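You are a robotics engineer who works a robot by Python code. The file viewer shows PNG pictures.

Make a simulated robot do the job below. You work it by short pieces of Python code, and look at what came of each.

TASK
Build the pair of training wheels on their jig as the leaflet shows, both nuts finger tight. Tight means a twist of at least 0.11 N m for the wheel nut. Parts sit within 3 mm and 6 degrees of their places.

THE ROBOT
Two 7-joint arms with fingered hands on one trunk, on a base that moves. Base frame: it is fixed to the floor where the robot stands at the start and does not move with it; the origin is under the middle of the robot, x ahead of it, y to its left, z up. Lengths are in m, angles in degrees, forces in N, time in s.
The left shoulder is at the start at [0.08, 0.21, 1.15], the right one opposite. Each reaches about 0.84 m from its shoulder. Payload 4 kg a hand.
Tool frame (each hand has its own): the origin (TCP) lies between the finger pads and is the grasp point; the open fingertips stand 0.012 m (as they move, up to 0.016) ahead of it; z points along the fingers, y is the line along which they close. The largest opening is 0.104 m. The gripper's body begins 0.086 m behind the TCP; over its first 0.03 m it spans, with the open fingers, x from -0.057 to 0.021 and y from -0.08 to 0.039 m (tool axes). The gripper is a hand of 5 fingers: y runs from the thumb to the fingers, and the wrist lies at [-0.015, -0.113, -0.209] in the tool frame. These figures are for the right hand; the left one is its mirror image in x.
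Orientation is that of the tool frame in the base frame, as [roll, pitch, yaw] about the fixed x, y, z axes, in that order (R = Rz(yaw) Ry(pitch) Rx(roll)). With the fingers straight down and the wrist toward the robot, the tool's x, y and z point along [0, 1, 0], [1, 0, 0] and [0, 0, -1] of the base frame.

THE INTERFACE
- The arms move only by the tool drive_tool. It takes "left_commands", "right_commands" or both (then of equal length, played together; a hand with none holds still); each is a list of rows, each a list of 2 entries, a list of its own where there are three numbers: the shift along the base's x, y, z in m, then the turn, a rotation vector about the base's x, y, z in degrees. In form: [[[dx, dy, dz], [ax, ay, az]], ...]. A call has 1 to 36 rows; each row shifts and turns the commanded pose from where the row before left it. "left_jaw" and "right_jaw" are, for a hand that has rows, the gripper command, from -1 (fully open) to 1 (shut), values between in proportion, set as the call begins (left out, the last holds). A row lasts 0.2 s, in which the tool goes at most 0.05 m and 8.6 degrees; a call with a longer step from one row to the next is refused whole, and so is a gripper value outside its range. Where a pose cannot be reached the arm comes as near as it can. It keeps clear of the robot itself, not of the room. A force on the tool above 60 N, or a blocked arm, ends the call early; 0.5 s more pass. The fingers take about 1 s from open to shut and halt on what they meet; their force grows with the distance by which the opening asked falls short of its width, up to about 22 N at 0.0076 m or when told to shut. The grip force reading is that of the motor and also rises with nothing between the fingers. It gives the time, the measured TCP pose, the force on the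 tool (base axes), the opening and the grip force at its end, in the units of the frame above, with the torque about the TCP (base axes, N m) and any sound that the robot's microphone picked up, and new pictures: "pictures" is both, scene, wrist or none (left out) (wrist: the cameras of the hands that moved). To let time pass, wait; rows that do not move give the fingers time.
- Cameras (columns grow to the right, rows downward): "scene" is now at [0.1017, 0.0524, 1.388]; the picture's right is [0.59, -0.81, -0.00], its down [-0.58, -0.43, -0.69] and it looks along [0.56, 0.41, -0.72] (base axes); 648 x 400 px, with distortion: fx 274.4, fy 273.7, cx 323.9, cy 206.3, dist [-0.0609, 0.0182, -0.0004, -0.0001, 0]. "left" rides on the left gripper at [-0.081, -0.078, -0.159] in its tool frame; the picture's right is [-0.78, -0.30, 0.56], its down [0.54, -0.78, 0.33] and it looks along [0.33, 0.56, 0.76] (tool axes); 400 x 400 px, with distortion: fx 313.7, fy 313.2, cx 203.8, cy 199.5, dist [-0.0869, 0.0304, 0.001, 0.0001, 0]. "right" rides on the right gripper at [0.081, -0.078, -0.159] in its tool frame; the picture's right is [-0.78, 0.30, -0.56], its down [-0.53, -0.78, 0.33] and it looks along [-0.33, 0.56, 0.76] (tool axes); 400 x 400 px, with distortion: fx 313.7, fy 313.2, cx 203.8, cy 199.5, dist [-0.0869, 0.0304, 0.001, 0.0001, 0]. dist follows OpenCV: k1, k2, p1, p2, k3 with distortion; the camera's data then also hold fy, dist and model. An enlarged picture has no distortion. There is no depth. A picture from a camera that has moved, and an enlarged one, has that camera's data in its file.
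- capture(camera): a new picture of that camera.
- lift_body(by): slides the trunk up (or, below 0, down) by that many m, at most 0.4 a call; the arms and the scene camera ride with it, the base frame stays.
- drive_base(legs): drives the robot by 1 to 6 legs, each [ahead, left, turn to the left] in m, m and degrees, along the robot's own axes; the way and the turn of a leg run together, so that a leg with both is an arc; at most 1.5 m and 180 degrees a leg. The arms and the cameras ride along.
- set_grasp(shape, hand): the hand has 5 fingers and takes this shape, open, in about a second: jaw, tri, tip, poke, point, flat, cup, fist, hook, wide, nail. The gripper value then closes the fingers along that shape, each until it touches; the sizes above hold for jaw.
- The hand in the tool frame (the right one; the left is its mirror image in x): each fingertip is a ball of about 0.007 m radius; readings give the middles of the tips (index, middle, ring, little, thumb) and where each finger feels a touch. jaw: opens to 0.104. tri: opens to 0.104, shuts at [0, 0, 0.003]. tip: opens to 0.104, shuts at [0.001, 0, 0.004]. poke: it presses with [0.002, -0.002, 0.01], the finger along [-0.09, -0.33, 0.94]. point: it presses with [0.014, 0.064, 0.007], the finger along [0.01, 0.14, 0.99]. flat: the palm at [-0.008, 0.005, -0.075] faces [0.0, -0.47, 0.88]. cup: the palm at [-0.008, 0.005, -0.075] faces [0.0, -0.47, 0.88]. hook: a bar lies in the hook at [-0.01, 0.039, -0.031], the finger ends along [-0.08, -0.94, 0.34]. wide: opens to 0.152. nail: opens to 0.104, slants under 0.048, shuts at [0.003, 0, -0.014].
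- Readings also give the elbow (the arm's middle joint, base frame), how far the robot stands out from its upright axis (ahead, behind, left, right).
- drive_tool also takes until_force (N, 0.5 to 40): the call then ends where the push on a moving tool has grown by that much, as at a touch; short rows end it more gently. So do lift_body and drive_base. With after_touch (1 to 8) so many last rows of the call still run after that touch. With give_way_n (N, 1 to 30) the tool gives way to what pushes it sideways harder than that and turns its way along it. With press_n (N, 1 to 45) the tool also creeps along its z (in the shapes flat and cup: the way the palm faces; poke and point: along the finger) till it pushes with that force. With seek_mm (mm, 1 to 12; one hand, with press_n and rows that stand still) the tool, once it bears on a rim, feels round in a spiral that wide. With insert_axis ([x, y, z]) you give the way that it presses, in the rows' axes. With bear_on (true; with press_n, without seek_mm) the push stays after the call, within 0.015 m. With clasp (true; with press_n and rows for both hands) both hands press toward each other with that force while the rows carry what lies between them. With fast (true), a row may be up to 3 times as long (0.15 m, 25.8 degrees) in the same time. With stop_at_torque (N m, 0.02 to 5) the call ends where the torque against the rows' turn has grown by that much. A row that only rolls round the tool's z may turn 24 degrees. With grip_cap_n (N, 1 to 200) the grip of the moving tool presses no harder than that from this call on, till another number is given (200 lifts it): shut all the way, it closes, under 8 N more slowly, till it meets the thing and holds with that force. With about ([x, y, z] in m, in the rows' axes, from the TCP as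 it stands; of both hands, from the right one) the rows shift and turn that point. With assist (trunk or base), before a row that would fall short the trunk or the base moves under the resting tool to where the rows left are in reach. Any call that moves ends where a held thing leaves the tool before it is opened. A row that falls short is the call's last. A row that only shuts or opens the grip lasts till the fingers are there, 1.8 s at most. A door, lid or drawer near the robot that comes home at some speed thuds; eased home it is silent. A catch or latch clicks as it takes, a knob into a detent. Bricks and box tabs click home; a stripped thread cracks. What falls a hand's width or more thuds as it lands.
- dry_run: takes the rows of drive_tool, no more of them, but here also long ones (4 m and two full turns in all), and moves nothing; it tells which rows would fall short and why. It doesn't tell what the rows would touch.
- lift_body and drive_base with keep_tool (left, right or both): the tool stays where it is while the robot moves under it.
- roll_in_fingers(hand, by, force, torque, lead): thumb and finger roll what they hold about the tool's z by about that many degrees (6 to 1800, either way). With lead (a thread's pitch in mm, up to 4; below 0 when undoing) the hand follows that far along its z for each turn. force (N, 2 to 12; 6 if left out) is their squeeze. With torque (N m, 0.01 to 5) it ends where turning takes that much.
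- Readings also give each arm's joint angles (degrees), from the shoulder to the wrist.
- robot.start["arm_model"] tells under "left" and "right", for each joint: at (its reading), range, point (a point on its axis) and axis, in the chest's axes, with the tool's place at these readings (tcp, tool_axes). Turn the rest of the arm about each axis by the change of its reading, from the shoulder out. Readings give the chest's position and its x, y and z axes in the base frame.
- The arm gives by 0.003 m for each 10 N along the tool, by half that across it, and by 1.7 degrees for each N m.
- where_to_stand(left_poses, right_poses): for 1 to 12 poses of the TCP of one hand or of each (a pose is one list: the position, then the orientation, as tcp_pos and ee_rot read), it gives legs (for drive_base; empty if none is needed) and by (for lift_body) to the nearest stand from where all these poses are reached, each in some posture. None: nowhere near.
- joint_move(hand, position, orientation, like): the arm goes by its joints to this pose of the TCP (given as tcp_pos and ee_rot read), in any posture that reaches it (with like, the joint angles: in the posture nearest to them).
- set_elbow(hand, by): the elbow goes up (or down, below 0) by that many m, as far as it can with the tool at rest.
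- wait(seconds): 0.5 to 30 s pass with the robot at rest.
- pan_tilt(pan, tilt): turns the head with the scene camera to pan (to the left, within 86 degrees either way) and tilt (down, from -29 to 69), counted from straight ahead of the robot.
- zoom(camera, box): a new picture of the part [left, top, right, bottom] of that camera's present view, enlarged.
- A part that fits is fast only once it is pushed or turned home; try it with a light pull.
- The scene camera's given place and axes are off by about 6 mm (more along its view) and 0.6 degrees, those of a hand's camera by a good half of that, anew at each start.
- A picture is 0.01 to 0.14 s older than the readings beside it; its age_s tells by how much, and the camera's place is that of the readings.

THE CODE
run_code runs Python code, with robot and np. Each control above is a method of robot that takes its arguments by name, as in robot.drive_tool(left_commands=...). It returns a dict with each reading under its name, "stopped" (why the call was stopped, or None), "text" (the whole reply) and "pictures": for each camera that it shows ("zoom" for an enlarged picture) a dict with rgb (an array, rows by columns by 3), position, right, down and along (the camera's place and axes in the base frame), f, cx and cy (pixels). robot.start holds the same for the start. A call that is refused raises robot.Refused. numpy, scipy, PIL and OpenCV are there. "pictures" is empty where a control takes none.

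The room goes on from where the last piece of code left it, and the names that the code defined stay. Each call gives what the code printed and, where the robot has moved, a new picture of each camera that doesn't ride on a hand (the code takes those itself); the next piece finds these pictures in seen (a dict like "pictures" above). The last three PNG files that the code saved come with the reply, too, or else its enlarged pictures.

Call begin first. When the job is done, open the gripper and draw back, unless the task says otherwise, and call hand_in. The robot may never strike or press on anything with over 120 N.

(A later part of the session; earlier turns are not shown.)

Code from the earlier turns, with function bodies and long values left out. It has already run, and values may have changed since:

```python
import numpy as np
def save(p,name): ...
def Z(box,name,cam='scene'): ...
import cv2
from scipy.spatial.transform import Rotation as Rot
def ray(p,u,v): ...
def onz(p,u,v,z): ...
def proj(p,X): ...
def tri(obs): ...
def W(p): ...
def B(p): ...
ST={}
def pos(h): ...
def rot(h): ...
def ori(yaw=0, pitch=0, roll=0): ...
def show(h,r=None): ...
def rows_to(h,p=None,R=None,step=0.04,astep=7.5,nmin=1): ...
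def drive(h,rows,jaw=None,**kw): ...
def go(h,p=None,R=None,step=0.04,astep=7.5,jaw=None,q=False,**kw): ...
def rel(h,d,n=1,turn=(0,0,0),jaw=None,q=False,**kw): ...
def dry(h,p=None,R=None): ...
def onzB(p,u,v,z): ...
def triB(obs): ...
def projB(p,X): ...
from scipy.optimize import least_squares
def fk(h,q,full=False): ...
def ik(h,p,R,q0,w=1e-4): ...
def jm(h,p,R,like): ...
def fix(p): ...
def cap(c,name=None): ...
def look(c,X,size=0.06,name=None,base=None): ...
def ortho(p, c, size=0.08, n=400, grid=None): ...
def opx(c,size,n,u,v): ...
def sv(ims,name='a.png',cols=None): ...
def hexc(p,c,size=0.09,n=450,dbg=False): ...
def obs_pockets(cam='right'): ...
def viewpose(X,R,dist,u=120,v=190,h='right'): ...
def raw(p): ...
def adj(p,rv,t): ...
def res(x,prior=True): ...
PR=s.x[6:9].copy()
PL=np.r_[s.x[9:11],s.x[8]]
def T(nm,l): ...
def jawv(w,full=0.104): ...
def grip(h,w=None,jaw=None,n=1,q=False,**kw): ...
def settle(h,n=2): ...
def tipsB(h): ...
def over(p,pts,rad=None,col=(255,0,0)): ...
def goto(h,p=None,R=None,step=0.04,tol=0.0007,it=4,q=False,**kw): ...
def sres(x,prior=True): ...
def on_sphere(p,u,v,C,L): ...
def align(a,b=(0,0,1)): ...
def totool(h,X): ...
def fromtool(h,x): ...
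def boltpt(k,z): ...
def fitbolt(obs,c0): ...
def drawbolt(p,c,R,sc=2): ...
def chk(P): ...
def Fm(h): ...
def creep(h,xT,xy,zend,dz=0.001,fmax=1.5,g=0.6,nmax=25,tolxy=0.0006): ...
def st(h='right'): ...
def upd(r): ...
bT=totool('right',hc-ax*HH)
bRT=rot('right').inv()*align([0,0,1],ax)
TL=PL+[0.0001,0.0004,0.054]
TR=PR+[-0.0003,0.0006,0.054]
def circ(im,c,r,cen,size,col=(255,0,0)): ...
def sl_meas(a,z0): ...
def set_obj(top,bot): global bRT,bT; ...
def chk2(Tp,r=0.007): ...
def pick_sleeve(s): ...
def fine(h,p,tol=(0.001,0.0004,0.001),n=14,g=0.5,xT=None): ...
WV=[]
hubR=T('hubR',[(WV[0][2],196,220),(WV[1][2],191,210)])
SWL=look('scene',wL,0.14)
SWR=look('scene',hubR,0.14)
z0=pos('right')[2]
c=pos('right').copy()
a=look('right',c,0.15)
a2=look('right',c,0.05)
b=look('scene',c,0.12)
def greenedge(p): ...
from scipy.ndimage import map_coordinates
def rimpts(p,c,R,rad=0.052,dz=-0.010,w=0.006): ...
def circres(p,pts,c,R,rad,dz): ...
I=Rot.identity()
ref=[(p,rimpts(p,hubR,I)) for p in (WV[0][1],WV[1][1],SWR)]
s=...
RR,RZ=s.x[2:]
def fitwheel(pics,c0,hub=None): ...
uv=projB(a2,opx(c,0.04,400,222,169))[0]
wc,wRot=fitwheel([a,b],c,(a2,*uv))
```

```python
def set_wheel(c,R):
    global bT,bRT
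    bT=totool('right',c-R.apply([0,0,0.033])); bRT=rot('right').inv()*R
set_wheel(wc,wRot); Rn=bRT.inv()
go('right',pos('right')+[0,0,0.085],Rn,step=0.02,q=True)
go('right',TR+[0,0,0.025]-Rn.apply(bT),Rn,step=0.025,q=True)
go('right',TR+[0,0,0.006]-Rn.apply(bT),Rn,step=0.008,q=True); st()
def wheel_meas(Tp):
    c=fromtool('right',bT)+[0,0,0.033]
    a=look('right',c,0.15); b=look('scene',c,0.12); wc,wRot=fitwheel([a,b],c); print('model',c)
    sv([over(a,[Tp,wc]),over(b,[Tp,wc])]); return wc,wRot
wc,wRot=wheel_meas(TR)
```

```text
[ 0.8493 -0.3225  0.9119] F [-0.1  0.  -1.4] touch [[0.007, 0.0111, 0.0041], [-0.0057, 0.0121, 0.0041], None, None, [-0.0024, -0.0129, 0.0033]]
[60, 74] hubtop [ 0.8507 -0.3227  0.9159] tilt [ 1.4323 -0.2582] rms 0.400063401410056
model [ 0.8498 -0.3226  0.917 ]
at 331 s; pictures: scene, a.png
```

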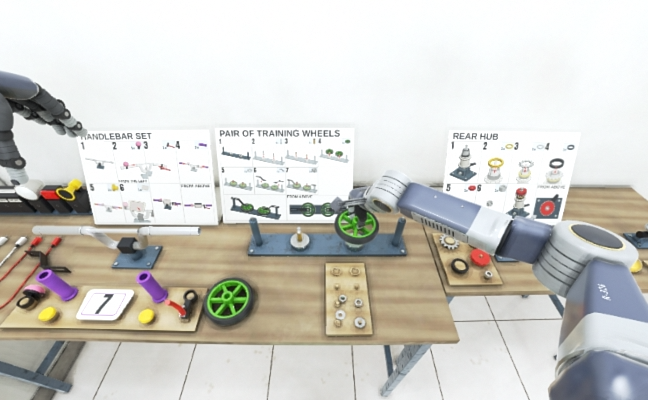

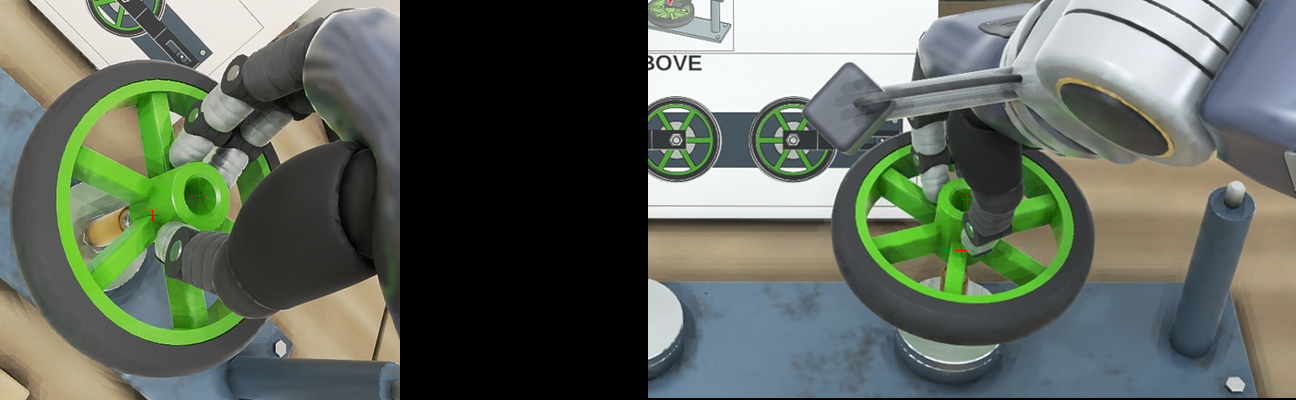

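```python
set_wheel(wc,wRot); Rn=bRT.inv()
go('right',np.r_[PR[:2],0.868]-Rn.apply(bT),Rn,step=0.003,until_force=3); 
fine('right',np.r_[PR[:2],0.865],tol=(0.0007,0.0007,0.0015),xT=bT,n=6)
r=rel('right',[0,0,-0.040],16,until_force=4); st(); print(fromtool('right',bT))
wc,wRot=wheel_meas(TR)
```

```text
right t 332.8 pos [ 0.8481 -0.3248  0.8984] rpy [-2.7 -0.9 12.8] F [ 0.2 -0.8 -1.7] M [-0.    0.01 -0.01] open 0.0182 gf 12.3 stop None
    ['right_touch: [[0.007, 0.0111, 0.004], [-0.0063, 0.013, 0.0036], -, -, [-0.0011, -0.0131, 0.0029]]', "right joints allow a turn about the tool's z of: [110.0, -90.0]"]
fine ok 1 [ 0.8493 -0.3233  0.8659]
right t 335.5 pos [ 0.8457 -0.3236  0.8923] rpy [-2.6 -0.9 12.7] F [-0.4  0.2  0. ] M [-0.01  0.    0.02] open 0.0188 gf 12.2 stop stopped in row 4 (right hand): the force on the tool changed by as much as was asked; the commanded pose now lies on the row's line, as far along as the tool got
    ['right_touch: [[0.0073, 0.0108, 0.0044], [-0.0056, 0.0123, 0.0034], -, -, [-0.0011, -0.0135, 0.003]]', "right joints allow a turn about the tool's z of: [110.0, -90.0]", "stopped in row 4 (right hand): the force on the tool changed by as much as was asked; the commanded pose now lies on the row's line, as far along as the tool got"]
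[ 0.8464 -0.3245  0.8924] F [-0.   0.2  0. ] touch [[0.007, 0.0128, 0.0047], [-0.0057, 0.0124, 0.0033], None, None, [-0.0008, -0.0138, 0.0032]]
[ 0.848  -0.3247  0.8634]
[59, 72] hubtop [ 0.8458 -0.3238  0.8972] tilt [-1.3153 -0.4402] rms 0.34313238927645096
model [ 0.848  -0.3247  0.8964]
at 336 s; pictures: scene, a.png
```

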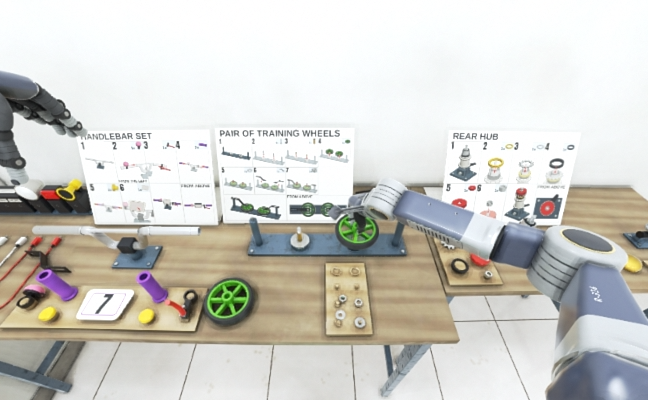

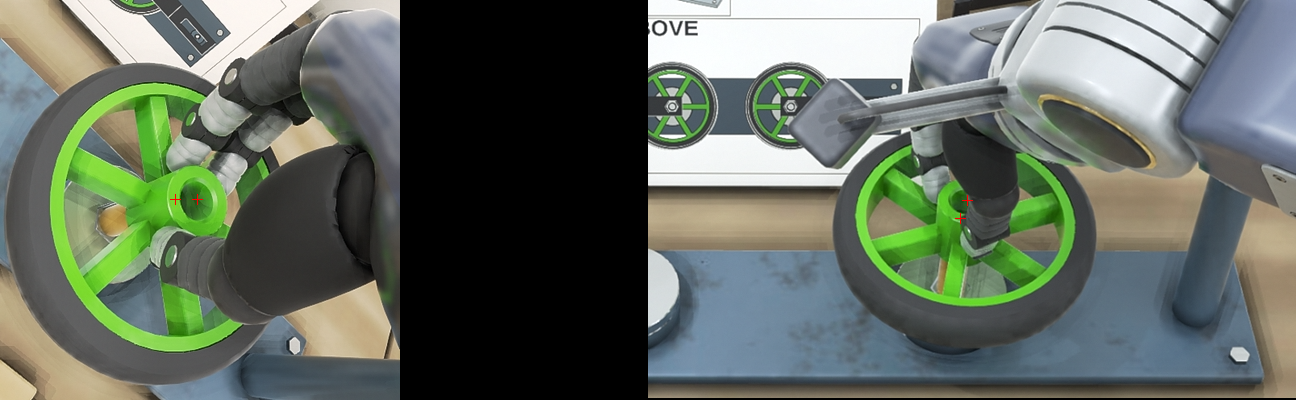

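```python
set_wheel(wc,wRot)
fine('right',np.r_[PR[:2],0.8645],tol=(0.0007,0.0007,0.0015),xT=bT,n=6); print(Fm('right'))
r=rel('right',[0,0,-0.040],16,until_force=4); st(); print(fromtool('right',bT))
wc,wRot=wheel_meas(TR)
```

```text
fine ok 2 [ 0.8485 -0.3228  0.8633]
[ 0.0777 -0.3026 -1.12  ]
right t 342.4 pos [ 0.8499 -0.3209  0.8574] rpy [-2.6 -0.9 12.7] F [ 0.6 -0.2 -0.1] M [ 0.03 -0.04 -0.01] open 0.0191 gf 12.4 stop stopped in row 16 (right hand): the force on the tool changed by as much as was asked; the commanded pose now lies on the row's line, as far along as the tool got
    ['right_touch: [[0.0067, 0.0116, 0.0041], [-0.0059, 0.012, 0.004], -, -, [-0.0009, -0.0127, 0.0027]]', "right joints allow a turn about the tool's z of: [100.0, -80.0]", "stopped in row 16 (right hand): the force on the tool changed by as much as was asked; the commanded pose now lies on the row's line, as far along as the tool got"]
[ 0.8499 -0.3209  0.8574] F [ 0.1 -0.4  0.3] touch [[0.007, 0.011, 0.004], [-0.0051, 0.0134, 0.0039], None, None, [-0.0014, -0.0128, 0.0036]]
[ 0.8496 -0.3209  0.8292]
[60, 68] hubtop [ 0.8507 -0.3213  0.8611] tilt [-1.0466  0.4872] rms 0.30915336582470726
model [ 0.8496 -0.3209  0.8622]
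at 343 s; pictures: scene, a.png
```

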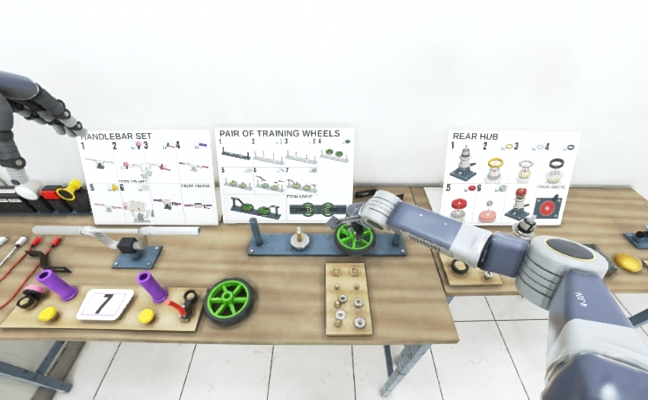

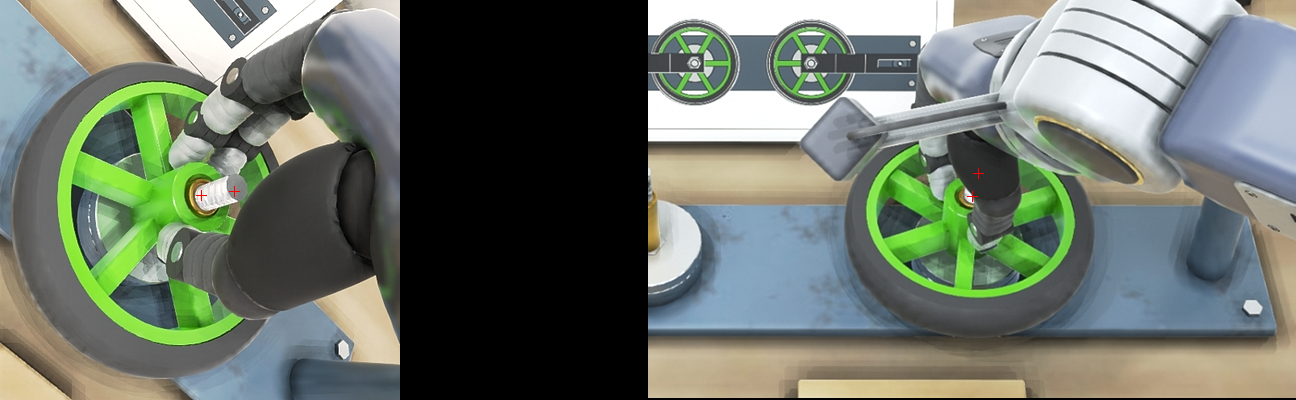

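```python
def spoke_angle(p,c,dz=-0.016):
    g,im=greenedge(p); t=np.radians(np.arange(0,360,1.0)); acc=np.zeros(360); 
    for r_ in np.linspace(0.022,0.040,7):
        uv=projB(p,c+np.stack([r_*np.cos(t),r_*np.sin(t),t*0+dz],1)); acc+=map_coordinates(g,[uv[:,1],uv[:,0]],order=1,mode='nearest')>45
    z=(acc*np.exp(6j*t)).sum(); return np.degrees(np.angle(z))/6%60
a=look('right',wc,0.15); b=look('scene',wc,0.12)
print([spoke_angle(a,wc,dz) for dz in (-0.016,-0.02,-0.023)],[spoke_angle(b,wc,dz) for dz in (-0.016,-0.02,-0.023)])
sa=spoke_angle(b,wc,-0.021)
rel('right',[-0.0008,-0.001,0.0005],3,turn=(0,0,30-sa),q=True); st()
grip('right',0.048,n=2,q=True); rel('right',[0,0,0.06],6,q=True); st()
a=look('right',wc,0.15); b=look('scene',wc,0.12); fitwheel([a,b],wc); print(spoke_angle(b,wc,-0.021)); sv([a,b])
```

```text
[np.float64(52.33298771479348), np.float64(51.85470220292753), np.float64(51.46137327315035)] [np.float64(51.5591068833467), np.float64(51.634789745060395), np.float64(51.587128742037024)]
[ 0.8493 -0.3231  0.858 ] F [ 0.  -0.2 -0.6] touch [[0.0078, 0.0106, 0.0038], [-0.006, 0.0117, 0.004], None, None, [-0.0014, -0.0126, 0.0035]]
[ 0.847  -0.3226  0.9171] F [ 0.3  0.  -0. ] touch None
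[81, 84] hubtop [ 0.8495 -0.3217  0.8616] tilt [0.2864 1.159 ] rms 0.2555984085198645
26.800464305175115
at 348 s; pictures: scene, a.png
```

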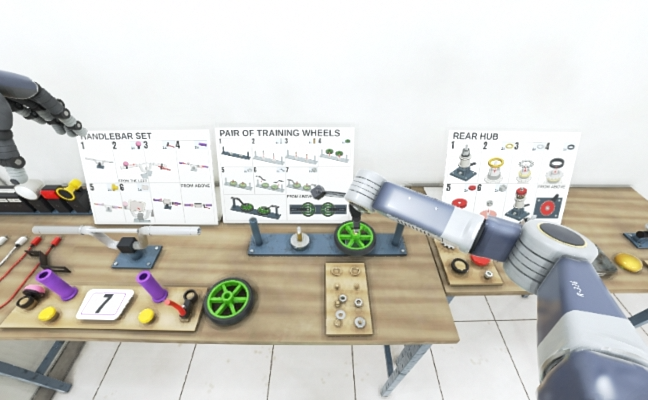

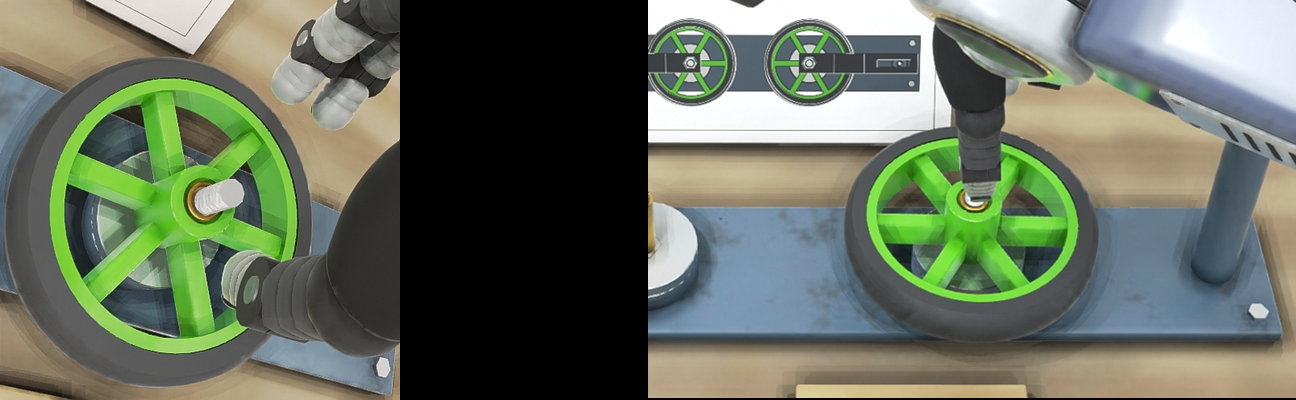

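```python
go('left',[0.62,0.33,1.26],q=True)
go('right',[0.75,-0.25,0.96],ori(0),q=True)
hubL=np.array([0.6695,0.0173,0.834])
go('right',[0.64,-0.02,0.94],ori(20)); settle('right'); print(ST['right_joint angles'],B(ST['right_elbow']))
a=look('right',hubL,0.15); b=look('scene',hubL,0.12); hubL,_=fitwheel([a,SWL],hubL); sa=spoke_angle(a,hubL,-0.02); print(sa); sv([over(a,hubL),b])
```

```text
right t 353.8 pos [ 0.6391 -0.0175  0.943 ] rpy [ 0.3 -0.1 20. ] F [ 0.4  0.1 -0.6] M [ 0.01  0.02 -0.02] open 0.0468 gf 0.0 stop None
    ["right joints allow a turn about the tool's z of: [90.0, -140.0]"]
[-16.5, 73.2, -86.4, 79.5, 36.5, -81.4, 78.4] [ 0.5827 -0.3705  1.1444]
[90, 90] hubtop [0.6655 0.0154 0.8371] tilt [-0.6749  3.6901] rms 1.1301989027172066
30.917189686794
at 354 s; pictures: scene, a.png
```

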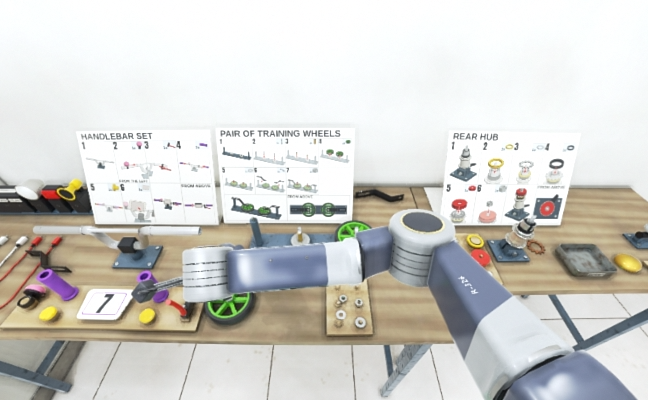

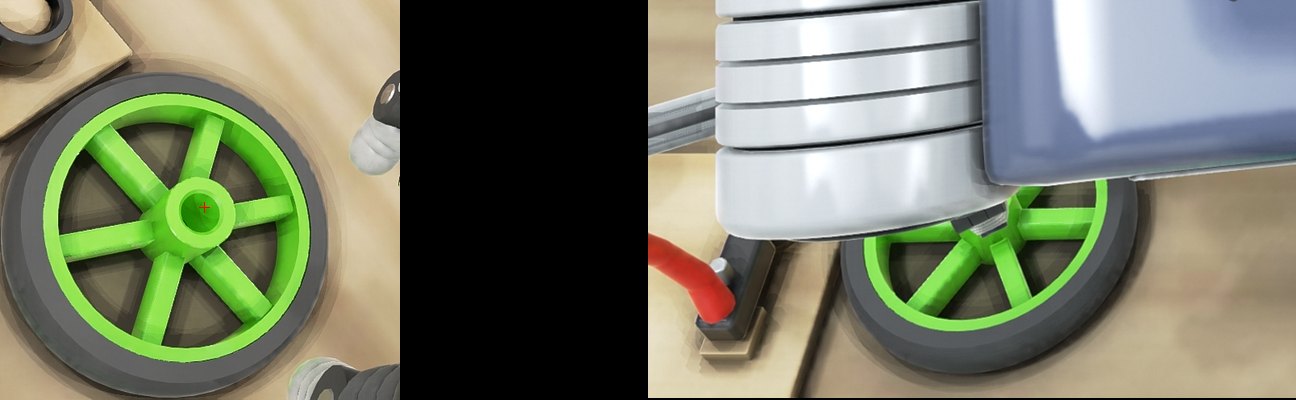

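```python
hubL=onzB(a,200,212,0.834); print(hubL)
go('right',[hubL[0],hubL[1],0.87],ori(1),step=0.02,q=True); settle('right')
a2=look('right',hubL,0.06); im1=circ(ortho(a2,hubL,0.04,400,0.005),hubL,0.01375,hubL,0.04)
go('right',[hubL[0],hubL[1],0.845],ori(1),step=0.01,q=True)
fine('right',[hubL[0],hubL[1],0.838],tol=(0.001,0.0007,0.002),n=6)
r=rel('right',[0,0,-0.008],6,until_force=2); st(); print(tipsB('right'))
a=look('right',hubL,0.09); sv([im1,over(a,tipsB('right')[[0,1,4]],0.007),circ(ortho(a,hubL,0.04,400,0.005),hubL,0.01375,hubL,0.04)])
```

```text
[0.6644 0.0147 0.834 ]
fine ok 2 [0.6636 0.0143 0.8364]
right t 361.7 pos [0.6659 0.0156 0.8305] rpy [ 0.2 -0.1  0.8] F [-0.5 -0.4  0.8] M [0.   0.   0.01] open 0.0468 gf 0.0 stop None
    ["right joints allow a turn about the tool's z of: [30.0, -120.0]"]
[0.6657 0.0157 0.8305] F [ 0.2 -0.1  0.5] touch None
[[ 0.6961  0.0257  0.8264]
 [ 0.6964  0.0076  0.8267]
 [ 0.6592 -0.0089  0.8858]
 [ 0.6583 -0.0203  0.893 ]
 [ 0.6342  0.0156  0.8272]]
at 362 s; pictures: scene, a.png
```

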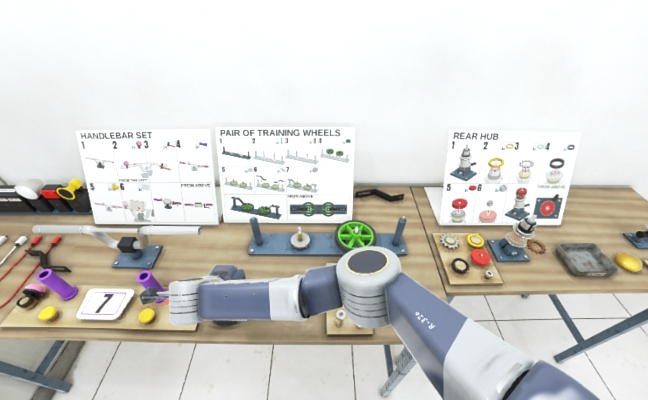

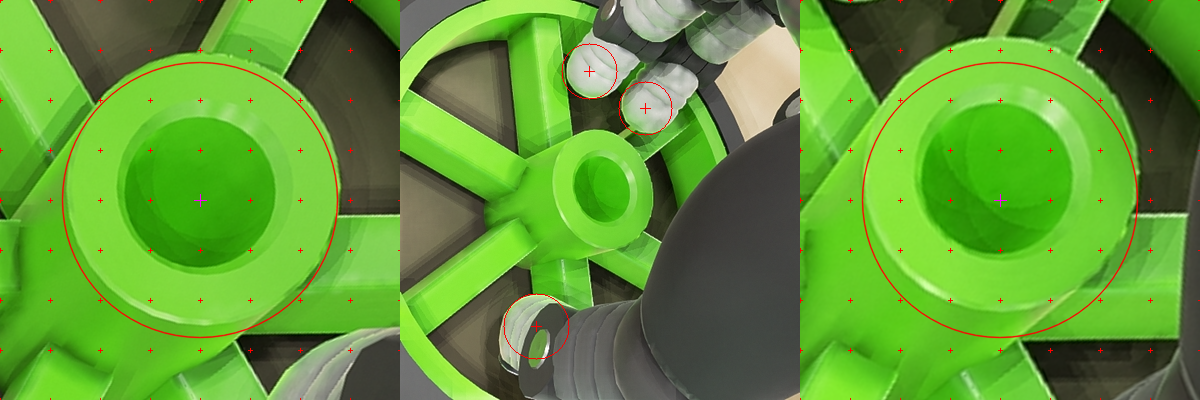

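```python
grip('right',jaw=1,grip_cap_n=12,n=3); z0=pos('right')[2]
rel('right',[0,-0.003,0.02],5,q=True); rel('right',[0,-0.01,0.085],5,q=True); st()
go('right',[0.72,-0.159,0.935],step=0.025,q=True)
go('right',[0.85,-0.159,0.93],step=0.02,q=True); st(); show('right')
c=pos('right')+[0,0,0.004]
a=look('right',c,0.15); b=look('scene',c,0.12); wc,wRot=fitwheel([a,b],c); print(spoke_angle(a,wc,-0.02)); sv([over(a,[wc,TL]),over(b,[wc,TL])])
```

```text
right t 364.3 pos [0.6657 0.0158 0.8302] rpy [ 0.2 -0.1  0.8] F [-0.6  0.4  0.7] M [ 0.02 -0.03  0.  ] open 0.0176 gf 12.4 stop None
    ['left_mean force: [-0.16, 0.08, 0.04]', 'right_mean force: [0.0, 0.06, -0.07]', 'right_touch: [[0.0061, 0.0099, 0.0037], [-0.0079, 0.0108, 0.0032], -, -, [-0.0016, -0.0142, 0.0037]]', "right joints allow a turn about the tool's z of: [30.0, -120.0]"]
   tips [[0.009, 0.0133, 0.0042], [-0.0084, 0.0162, 0.0041], [-0.0248, -0.0066, -0.0627], [-0.0363, -0.0073, -0.0675], [-0.0004, -0.0194, 0.0029]]
[0.6649 0.0019 0.9353] F [-0.6  0.  -1.1] touch [[0.0049, 0.0103, 0.0039], [-0.0067, 0.0114, 0.0036], None, None, [-0.0007, -0.014, 0.0034]]
[ 0.8512 -0.1591  0.9294] F [ 0.3 -0.2 -0.7] touch [[0.0046, 0.0098, 0.0043], [-0.0078, 0.0112, 0.0045], None, None, [-0.0016, -0.0145, 0.0028]]
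right t 371.8 pos [ 0.8512 -0.1591  0.9294] rpy [0.1 0.  0.7] F [-0.3  0.1 -0.3] M [-0.01 -0.02 -0.04] open 0.0173 gf 11.8 stop None
[58, 72] hubtop [ 0.852  -0.1608  0.933 ] tilt [0.6826 2.6857] rms 0.29341565293578414
33.73762591604692
at 372 s; pictures: scene, a.png
```

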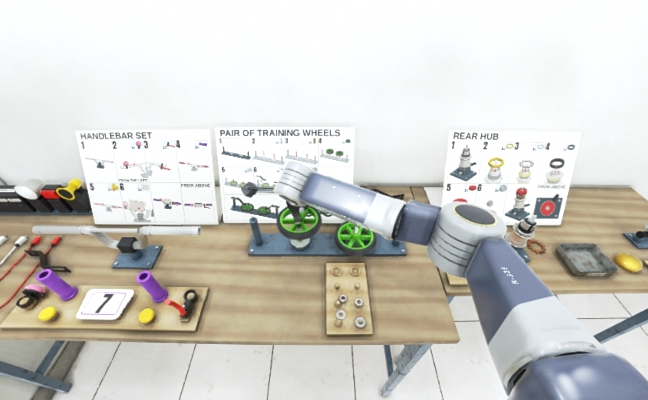

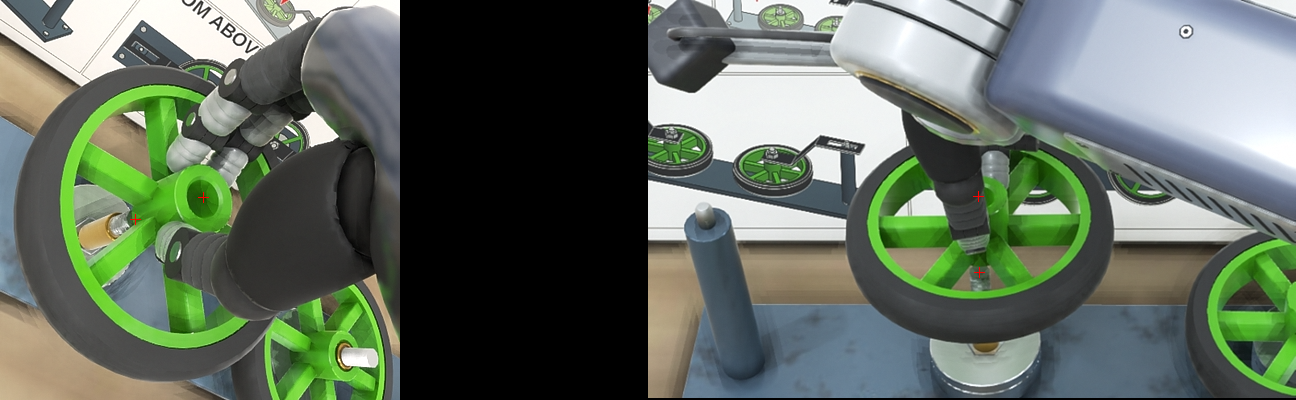

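```python
set_wheel(wc,wRot); Rn=Rot.from_euler('z',-3,degrees=True)*bRT.inv()
go('right',np.r_[PL[:2],0.888]-Rn.apply(bT),Rn,step=0.005,q=True)
fine('right',np.r_[PL[:2],0.885],tol=(0.001,0.001,0.002),xT=bT,n=4)
r=rel('right',[0,0,-0.017],6,until_force=3,q=True); print(r['stopped'])
fine('right',np.r_[PL[:2],0.866],tol=(0.0007,0.0007,0.0015),xT=bT,n=6)
r=rel('right',[0,0,-0.040],16,until_force=4); st(); print(fromtool('right',bT))
wc,wRot=wheel_meas(TL)
```

```text
fine ok 2 [ 0.8511 -0.1581  0.8838]
None
fine ok 2 [ 0.8503 -0.1585  0.8664]
right t 382.8 pos [ 0.8506 -0.1556  0.857 ] rpy [-0.6 -2.8 -2. ] F [ 1.2 -0.3  2.3] M [0.   0.01 0.  ] open 0.0173 gf 11.9 stop None
    ['right_touch: [[0.0043, 0.0098, 0.0036], [-0.0078, 0.0115, 0.0037], -, -, [-0.0019, -0.0139, 0.0025]]', "right joints allow a turn about the tool's z of: [40.0, -90.0]"]
[ 0.8505 -0.1557  0.8571] F [ 0.2 -0.2  2.6] touch [[0.0042, 0.0106, 0.004], [-0.008, 0.011, 0.0037], None, None, [-0.0024, -0.0143, 0.0035]]
[ 0.851  -0.1574  0.8278]
[60, 45] hubtop [ 0.8497 -0.1587  0.8619] tilt [-1.0209 -1.4292] rms 0.1768553746660599
model [ 0.851  -0.1574  0.8608]
at 383 s; pictures: scene, a.png
```

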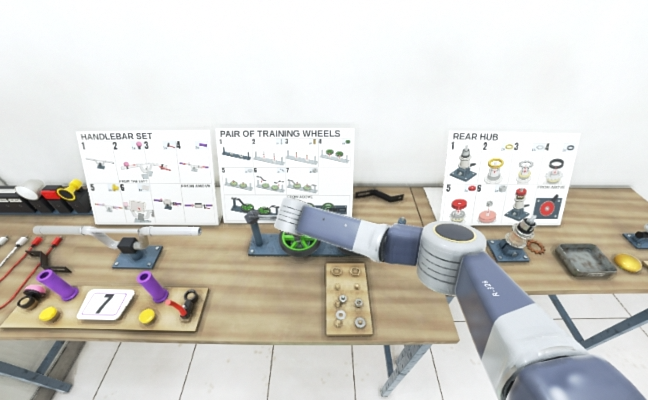

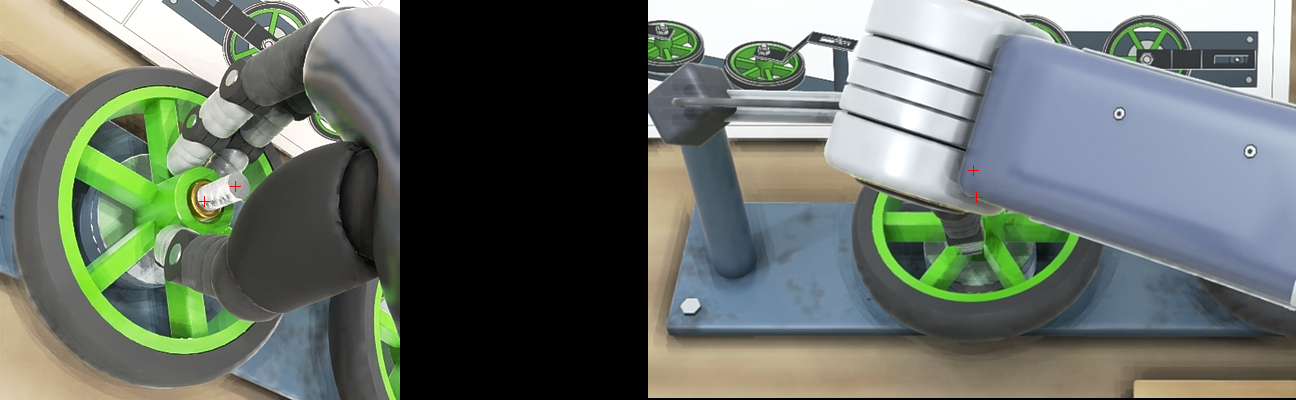

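```python
grip('right',0.048,n=2,q=True); rel('right',[0,0,0.07],6,q=True); st()
TV2=[]
for R,u,v in [(ori(0),110,230),(ori(80),110,230)]:
    X=np.array([0.635,-0.29,0.815]); p=viewpose(X,R,0.30,u,v); p[2]=max(p[2],0.93); go('right',p,R); settle('right')
    TV2.append(look('right',X,0.12))
c=np.array([0.635,-0.29,0.8115])
sv([ortho(p,c,0.12,720,0.01) for p in TV2],'a.png'); sv(TV2,'b.png')
```

```text
[ 0.8487 -0.1572  0.927 ] F [ 0.4 -0.1  0.2] touch None
right t 389.5 pos [ 0.6005 -0.3316  0.9319] rpy [-0.1 -0.1 -0.2] F [0.6 0.5 0.6] M [0.02 0.01 0.  ] open 0.0475 gf 0.0 stop None
    ["right joints allow a turn about the tool's z of: [80.0, -50.0]"]
right t 392.8 pos [ 0.6658 -0.3289  0.9304] rpy [ 0.2  0.1 80.1] F [ 0.3  0.2 -0.2] M [-0.   -0.01  0.01] open 0.0475 gf 0.0 stop None
    ["right joints allow a turn about the tool's z of: [20.0, -150.0]"]
at 393 s; pictures: scene, a.png, b.png
```

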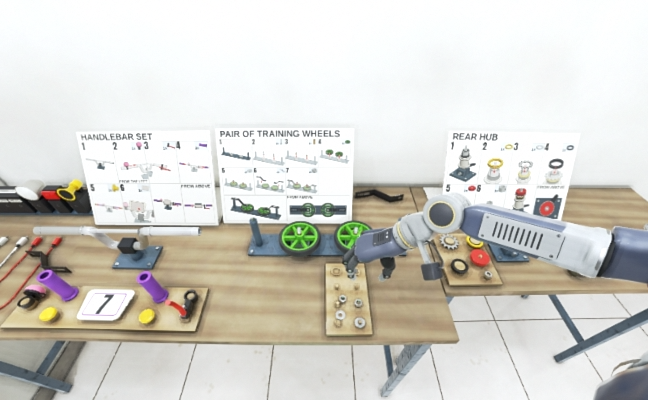

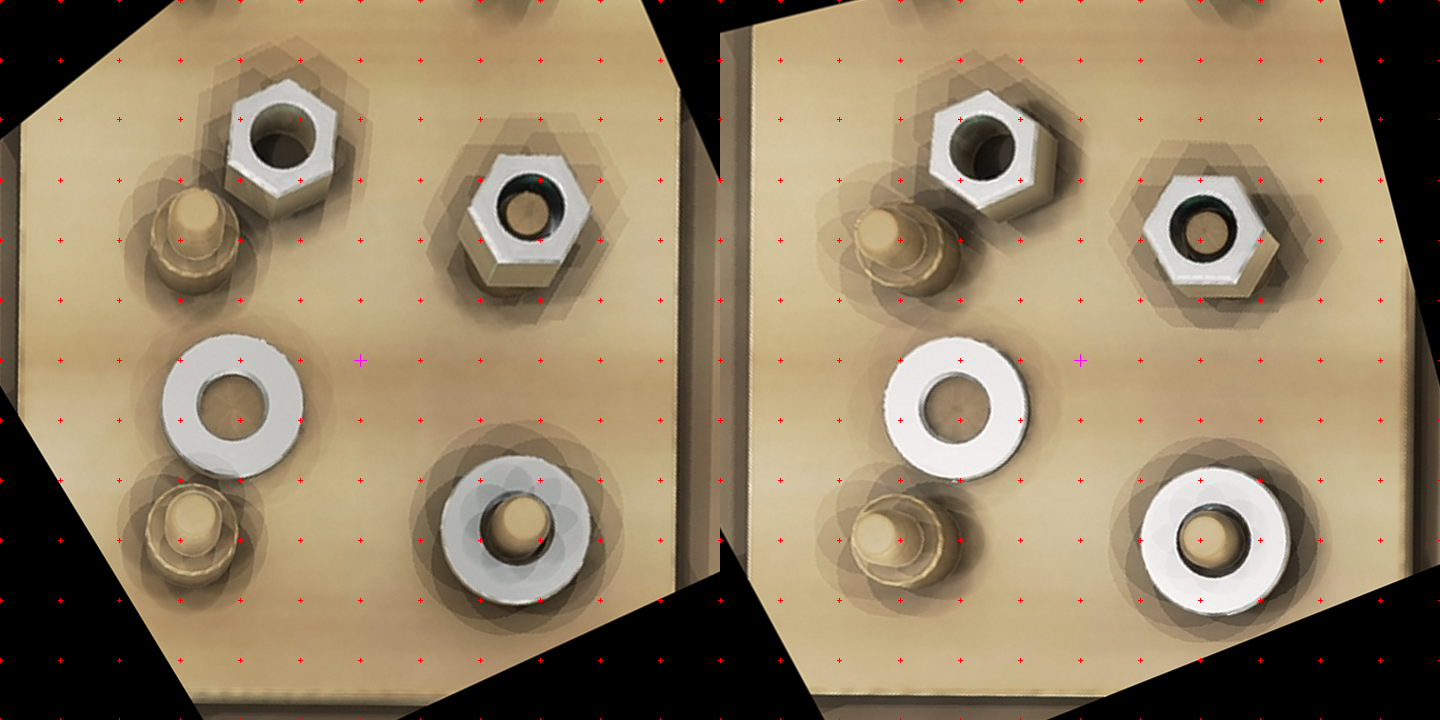

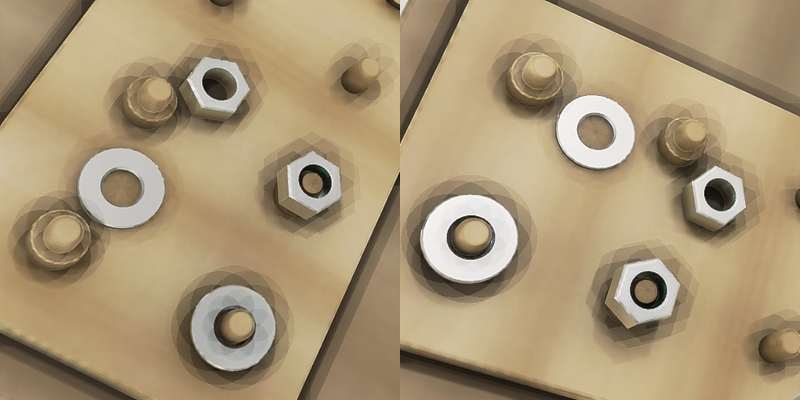

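```python
cW=np.array([0.635,-0.29,0.8115])
wFlat,e=triB([(TV2[0],*projB(TV2[0],opx(cW,0.12,720,232.5,406))[0]),(TV2[1],*projB(TV2[1],opx(cW,0.12,720,236,408))[0])]); print(wFlat,e)
wPeg,e=triB([(TV2[0],*projB(TV2[0],opx(cW,0.12,720,516,530))[0]),(TV2[1],*projB(TV2[1],opx(cW,0.12,720,495,540))[0])]); print(wPeg,e)
upd(robot.set_grasp(shape='nail',hand='right')); grip('right',0.034,n=2)
def midT(h='right'):
    t=np.array(ST[h+'_fingertips']); return (t[0]+t[4])/2
mT=midT(); print(mT)
R=ori(80)
go('right',np.r_[wFlat[:2],0.845]-R.apply(mT),R,step=0.02,q=True)
go('right',np.r_[wFlat[:2],0.824]-R.apply(mT),R,step=0.006,q=True)
fine('right',np.r_[wFlat[:2],0.822],tol=(0.0005,0.0008,0.0012),xT=mT,n=8)
a=look('right',wFlat,0.07); b=look('scene',wFlat,0.05)
sv([over(a,tipsB('right')[[0,4]],0.007),circ(ortho(a,wFlat,0.04,400,0.005),wFlat,0.012,wFlat,0.04),b]); print(tipsB('right')[[0,4]])
```

```text
[ 0.6273 -0.269   0.8107] [0.0002, 0.0002]
[ 0.6043 -0.3145  0.8184] [0.0001, 0.0001]
right t 396.1 pos [ 0.6659 -0.329   0.9302] rpy [ 0.2  0.1 80. ] F [-0.5  0.3  0. ] M [0.04 0.   0.03] open 0.0337 gf 0.0 stop None
    ['left_mean force: [-0.05, -0.09, 0.04]', 'right_mean force: [0.04, 0.04, 0.0]', "right joints allow a turn about the tool's z of: [20.0, -150.0]"]
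   tips [[0.0016, 0.0245, -0.0133], [-0.0095, -0.004, -0.0459], [-0.0247, -0.0066, -0.055], [-0.0368, -0.0078, -0.0625], [0.0012, -0.0243, -0.0146]]
[ 0.0014  0.0001 -0.014 ]
fine ok 1 [ 0.6273 -0.269   0.8219]
[[ 0.6314 -0.245   0.8212]
 [ 0.6233 -0.2931  0.8227]]
at 401 s; pictures: scene, a.png
```

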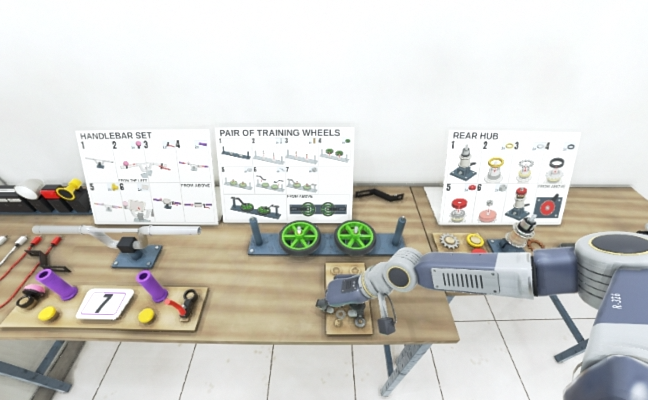

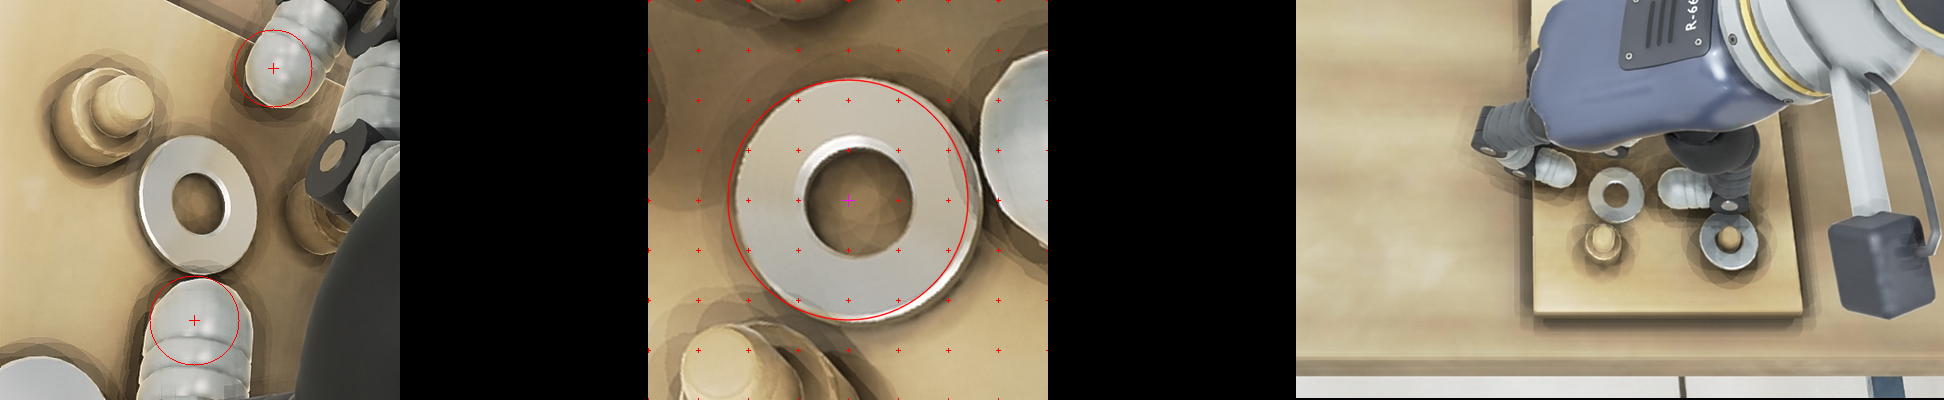

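```python
R=ori(91); wF=wFlat+[0.0002,-0.0006,0]
go('right',np.r_[wF[:2],0.823]-R.apply(mT),R,step=0.006,astep=4,q=True)
fine('right',np.r_[wF[:2],0.821],tol=(0.0005,0.0008,0.0012),xT=mT,n=8)
Z0=[[0,0,0],[0,0,0]]
r=drive('right',[Z0]*8,press_n=3); show('right',r); print(tipsB('right')[[0,4]])
a0=look('right',wFlat,0.07); b0=look('scene',wFlat,0.05); sv([a0,b0])
```

```text
fine ok 1 [ 0.6278 -0.2702  0.8219]
right t 405.0 pos [ 0.6307 -0.269   0.8015] rpy [ 0.1 -0.3 90.8] F [-0.   0.1  3.9] M [0.04 0.04 0.  ] open 0.0346 gf 0.1 stop None
    ['left_mean force: [-0.04, 0.15, 0.16]', 'right_mean force: [-0.01, 0.08, 1.27]', 'right_touch: [[0.005, 0.0199, -0.0064], -, -, -, [0.0019, -0.0248, -0.0072]]', "right joints allow a turn about the tool's z of: [10.0, -140.0]"]
[[ 0.6288 -0.2446  0.8149]
 [ 0.6285 -0.2943  0.8166]]
at 405 s; pictures: scene, a.png
```

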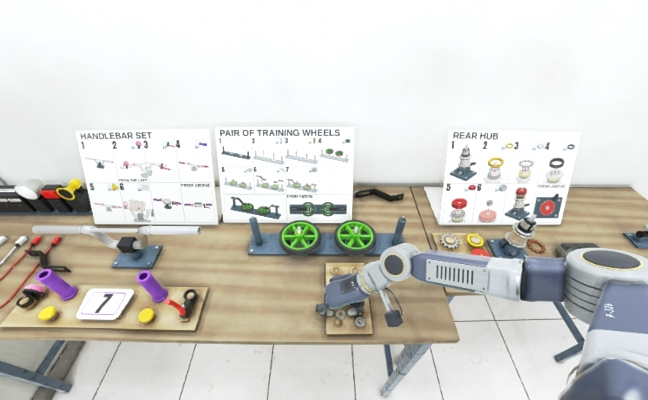

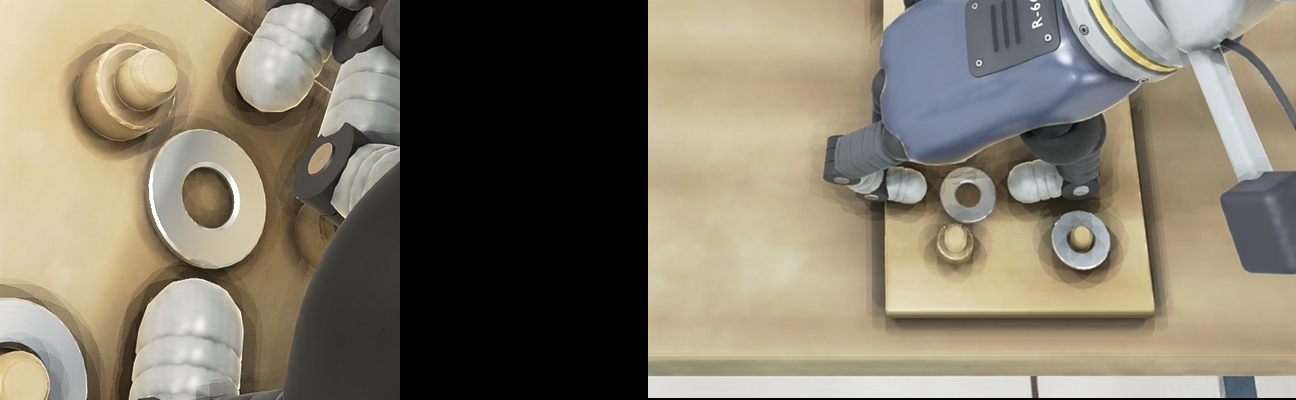

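```python
r=rel('right',[-0.0013,0,0],2,press_n=3,q=True); print(tipsB('right')[[0,4]])
r=drive('right',[Z0]*3,jaw=1,grip_cap_n=5,press_n=3); show('right',r); print(ST['right_fingertips'])
a0=look('right',wFlat,0.06)
rel('right',[0,0,0.024],3,q=True); st(); show('right'); print(ST['right_fingertips'])
c=fromtool('right',midT())
a=look('right',c,0.06); b=look('scene',c,0.05); sv([a0,a,b])
```

```text
[[ 0.6271 -0.2436  0.8155]
 [ 0.6267 -0.2933  0.8174]]
right t 407.8 pos [ 0.6286 -0.2689  0.8031] rpy [ 0.1 -0.1 90.7] F [ 0.3 -0.6  2.4] M [ 0.03  0.01 -0.02] open 0.0178 gf 5.1 stop None
    ['left_mean force: [0.45, 0.03, 0.03]', 'right_mean force: [0.17, 0.03, 2.68]', 'right_touch: [[0.0015, 0.0111, -0.0078], -, -, -, [0.0003, -0.0126, -0.0065]]', "right joints allow a turn about the tool's z of: [10.0, -140.0]"]
[[0.0031, 0.0161, -0.0149], [-0.0089, -0.0041, -0.0546], [-0.0249, -0.0068, -0.062], [-0.0361, -0.008, -0.0684], [0.0029, -0.0178, -0.0154]]
[ 0.6276 -0.27    0.8238] F [-0.4  0.1  0.5] touch [[0.0021, 0.0116, -0.0071], None, None, None, [-0.0006, -0.0128, -0.0067]]
right t 409.3 pos [ 0.6276 -0.27    0.8238] rpy [ 0.1 -0.1 90.7] F [0.2 0.1 0.3] M [ 0.03 -0.01  0.02] open 0.016 gf 3.2 stop None
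[[0.0033, 0.0144, -0.0134], [-0.0089, -0.0034, -0.0542], [-0.0251, -0.0049, -0.0618], [-0.0363, -0.007, -0.0676], [0.0036, -0.0177, -0.0142]]
at 409 s; pictures: scene, a.png
```

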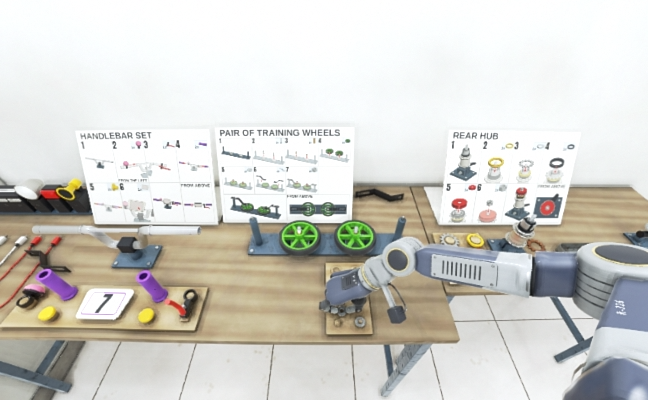

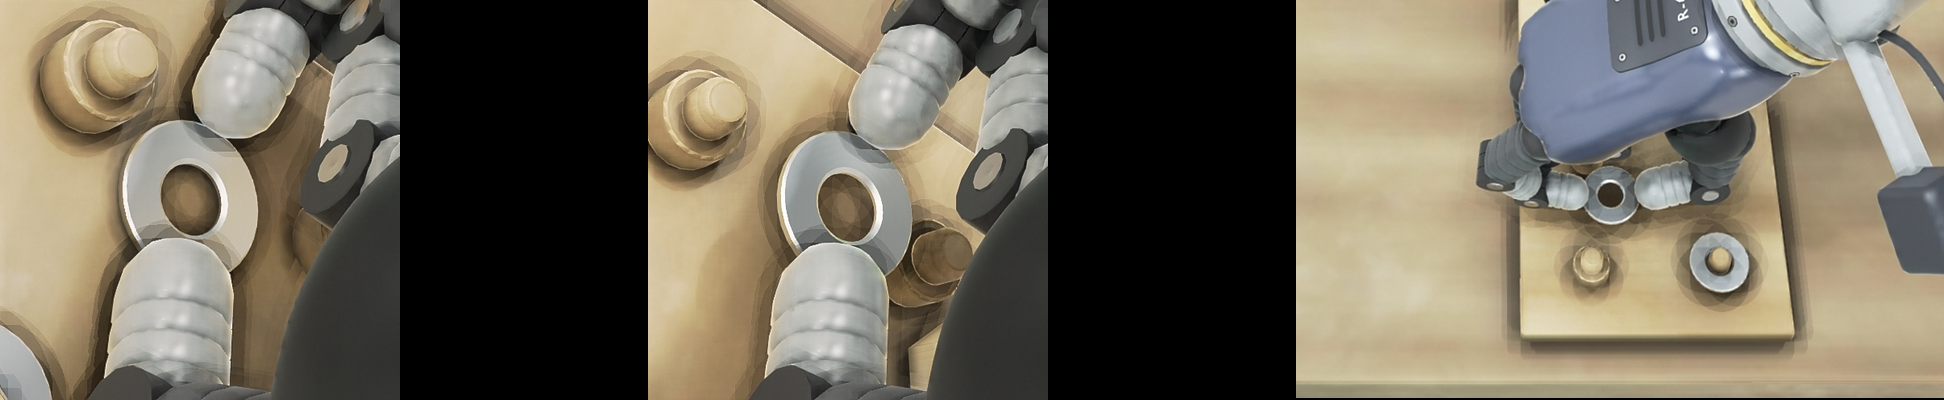

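```python
wc,e=triB([(a,201,207),(b,315,195)]); print(wc,e,totool('right',wc))
bT=totool('right',wc)   # top face centre
go('right',pos('right')+[0,0,0.08],step=0.02,q=True)
R=ori(25)
go('right',TL+[0,0,0.03]-R.apply(bT),R,step=0.025,astep=6,q=True); st()
go('right',TL+[0,0,0.008]-R.apply(bT),R,step=0.008,q=True); st(); show('right')
def chk3(Tp):
    c=fromtool('right',bT); print('model top',c,'target',Tp)
    a=look('right',c,0.05); b=look('scene',c,0.05)
    sv([circ(circ(ortho(a,c,0.036,540,0.005),c,0.012,c,0.036),c,0.0055,c,0.036),circ(ortho(a,Tp,0.036,540,0.005),Tp,0.0049,Tp,0.036),over(b,[c,Tp])['rgb'][:,124:524]]); return a,b,c
a,b,c=chk3(TL)
```

```text
[ 0.6271 -0.2702  0.8321] [0.0004, 0.0004] [ 0.0005 -0.0002 -0.0083]
[ 0.8493 -0.1563  0.9022] F [-0.2  0.2 -0. ] touch [[0.0001, 0.0111, -0.0072], None, None, None, [-0.0001, -0.0127, -0.0067]]
[ 0.8516 -0.1595  0.882 ] F [-0.1  0.3 -0.1] touch [[0.0008, 0.0108, -0.0061], None, None, None, [0.0003, -0.0126, -0.0068]]
right t 415.5 pos [ 0.8516 -0.1595  0.882 ] rpy [ 0.1  0.  24.9] F [ 0.9 -0.1  0.1] M [-0.05  0.01  0.  ] open 0.016 gf 3.0 stop None
model top [ 0.8512 -0.1591  0.8903] target [ 0.8503 -0.1583  0.8814]
at 416 s; pictures: scene, a.png
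```

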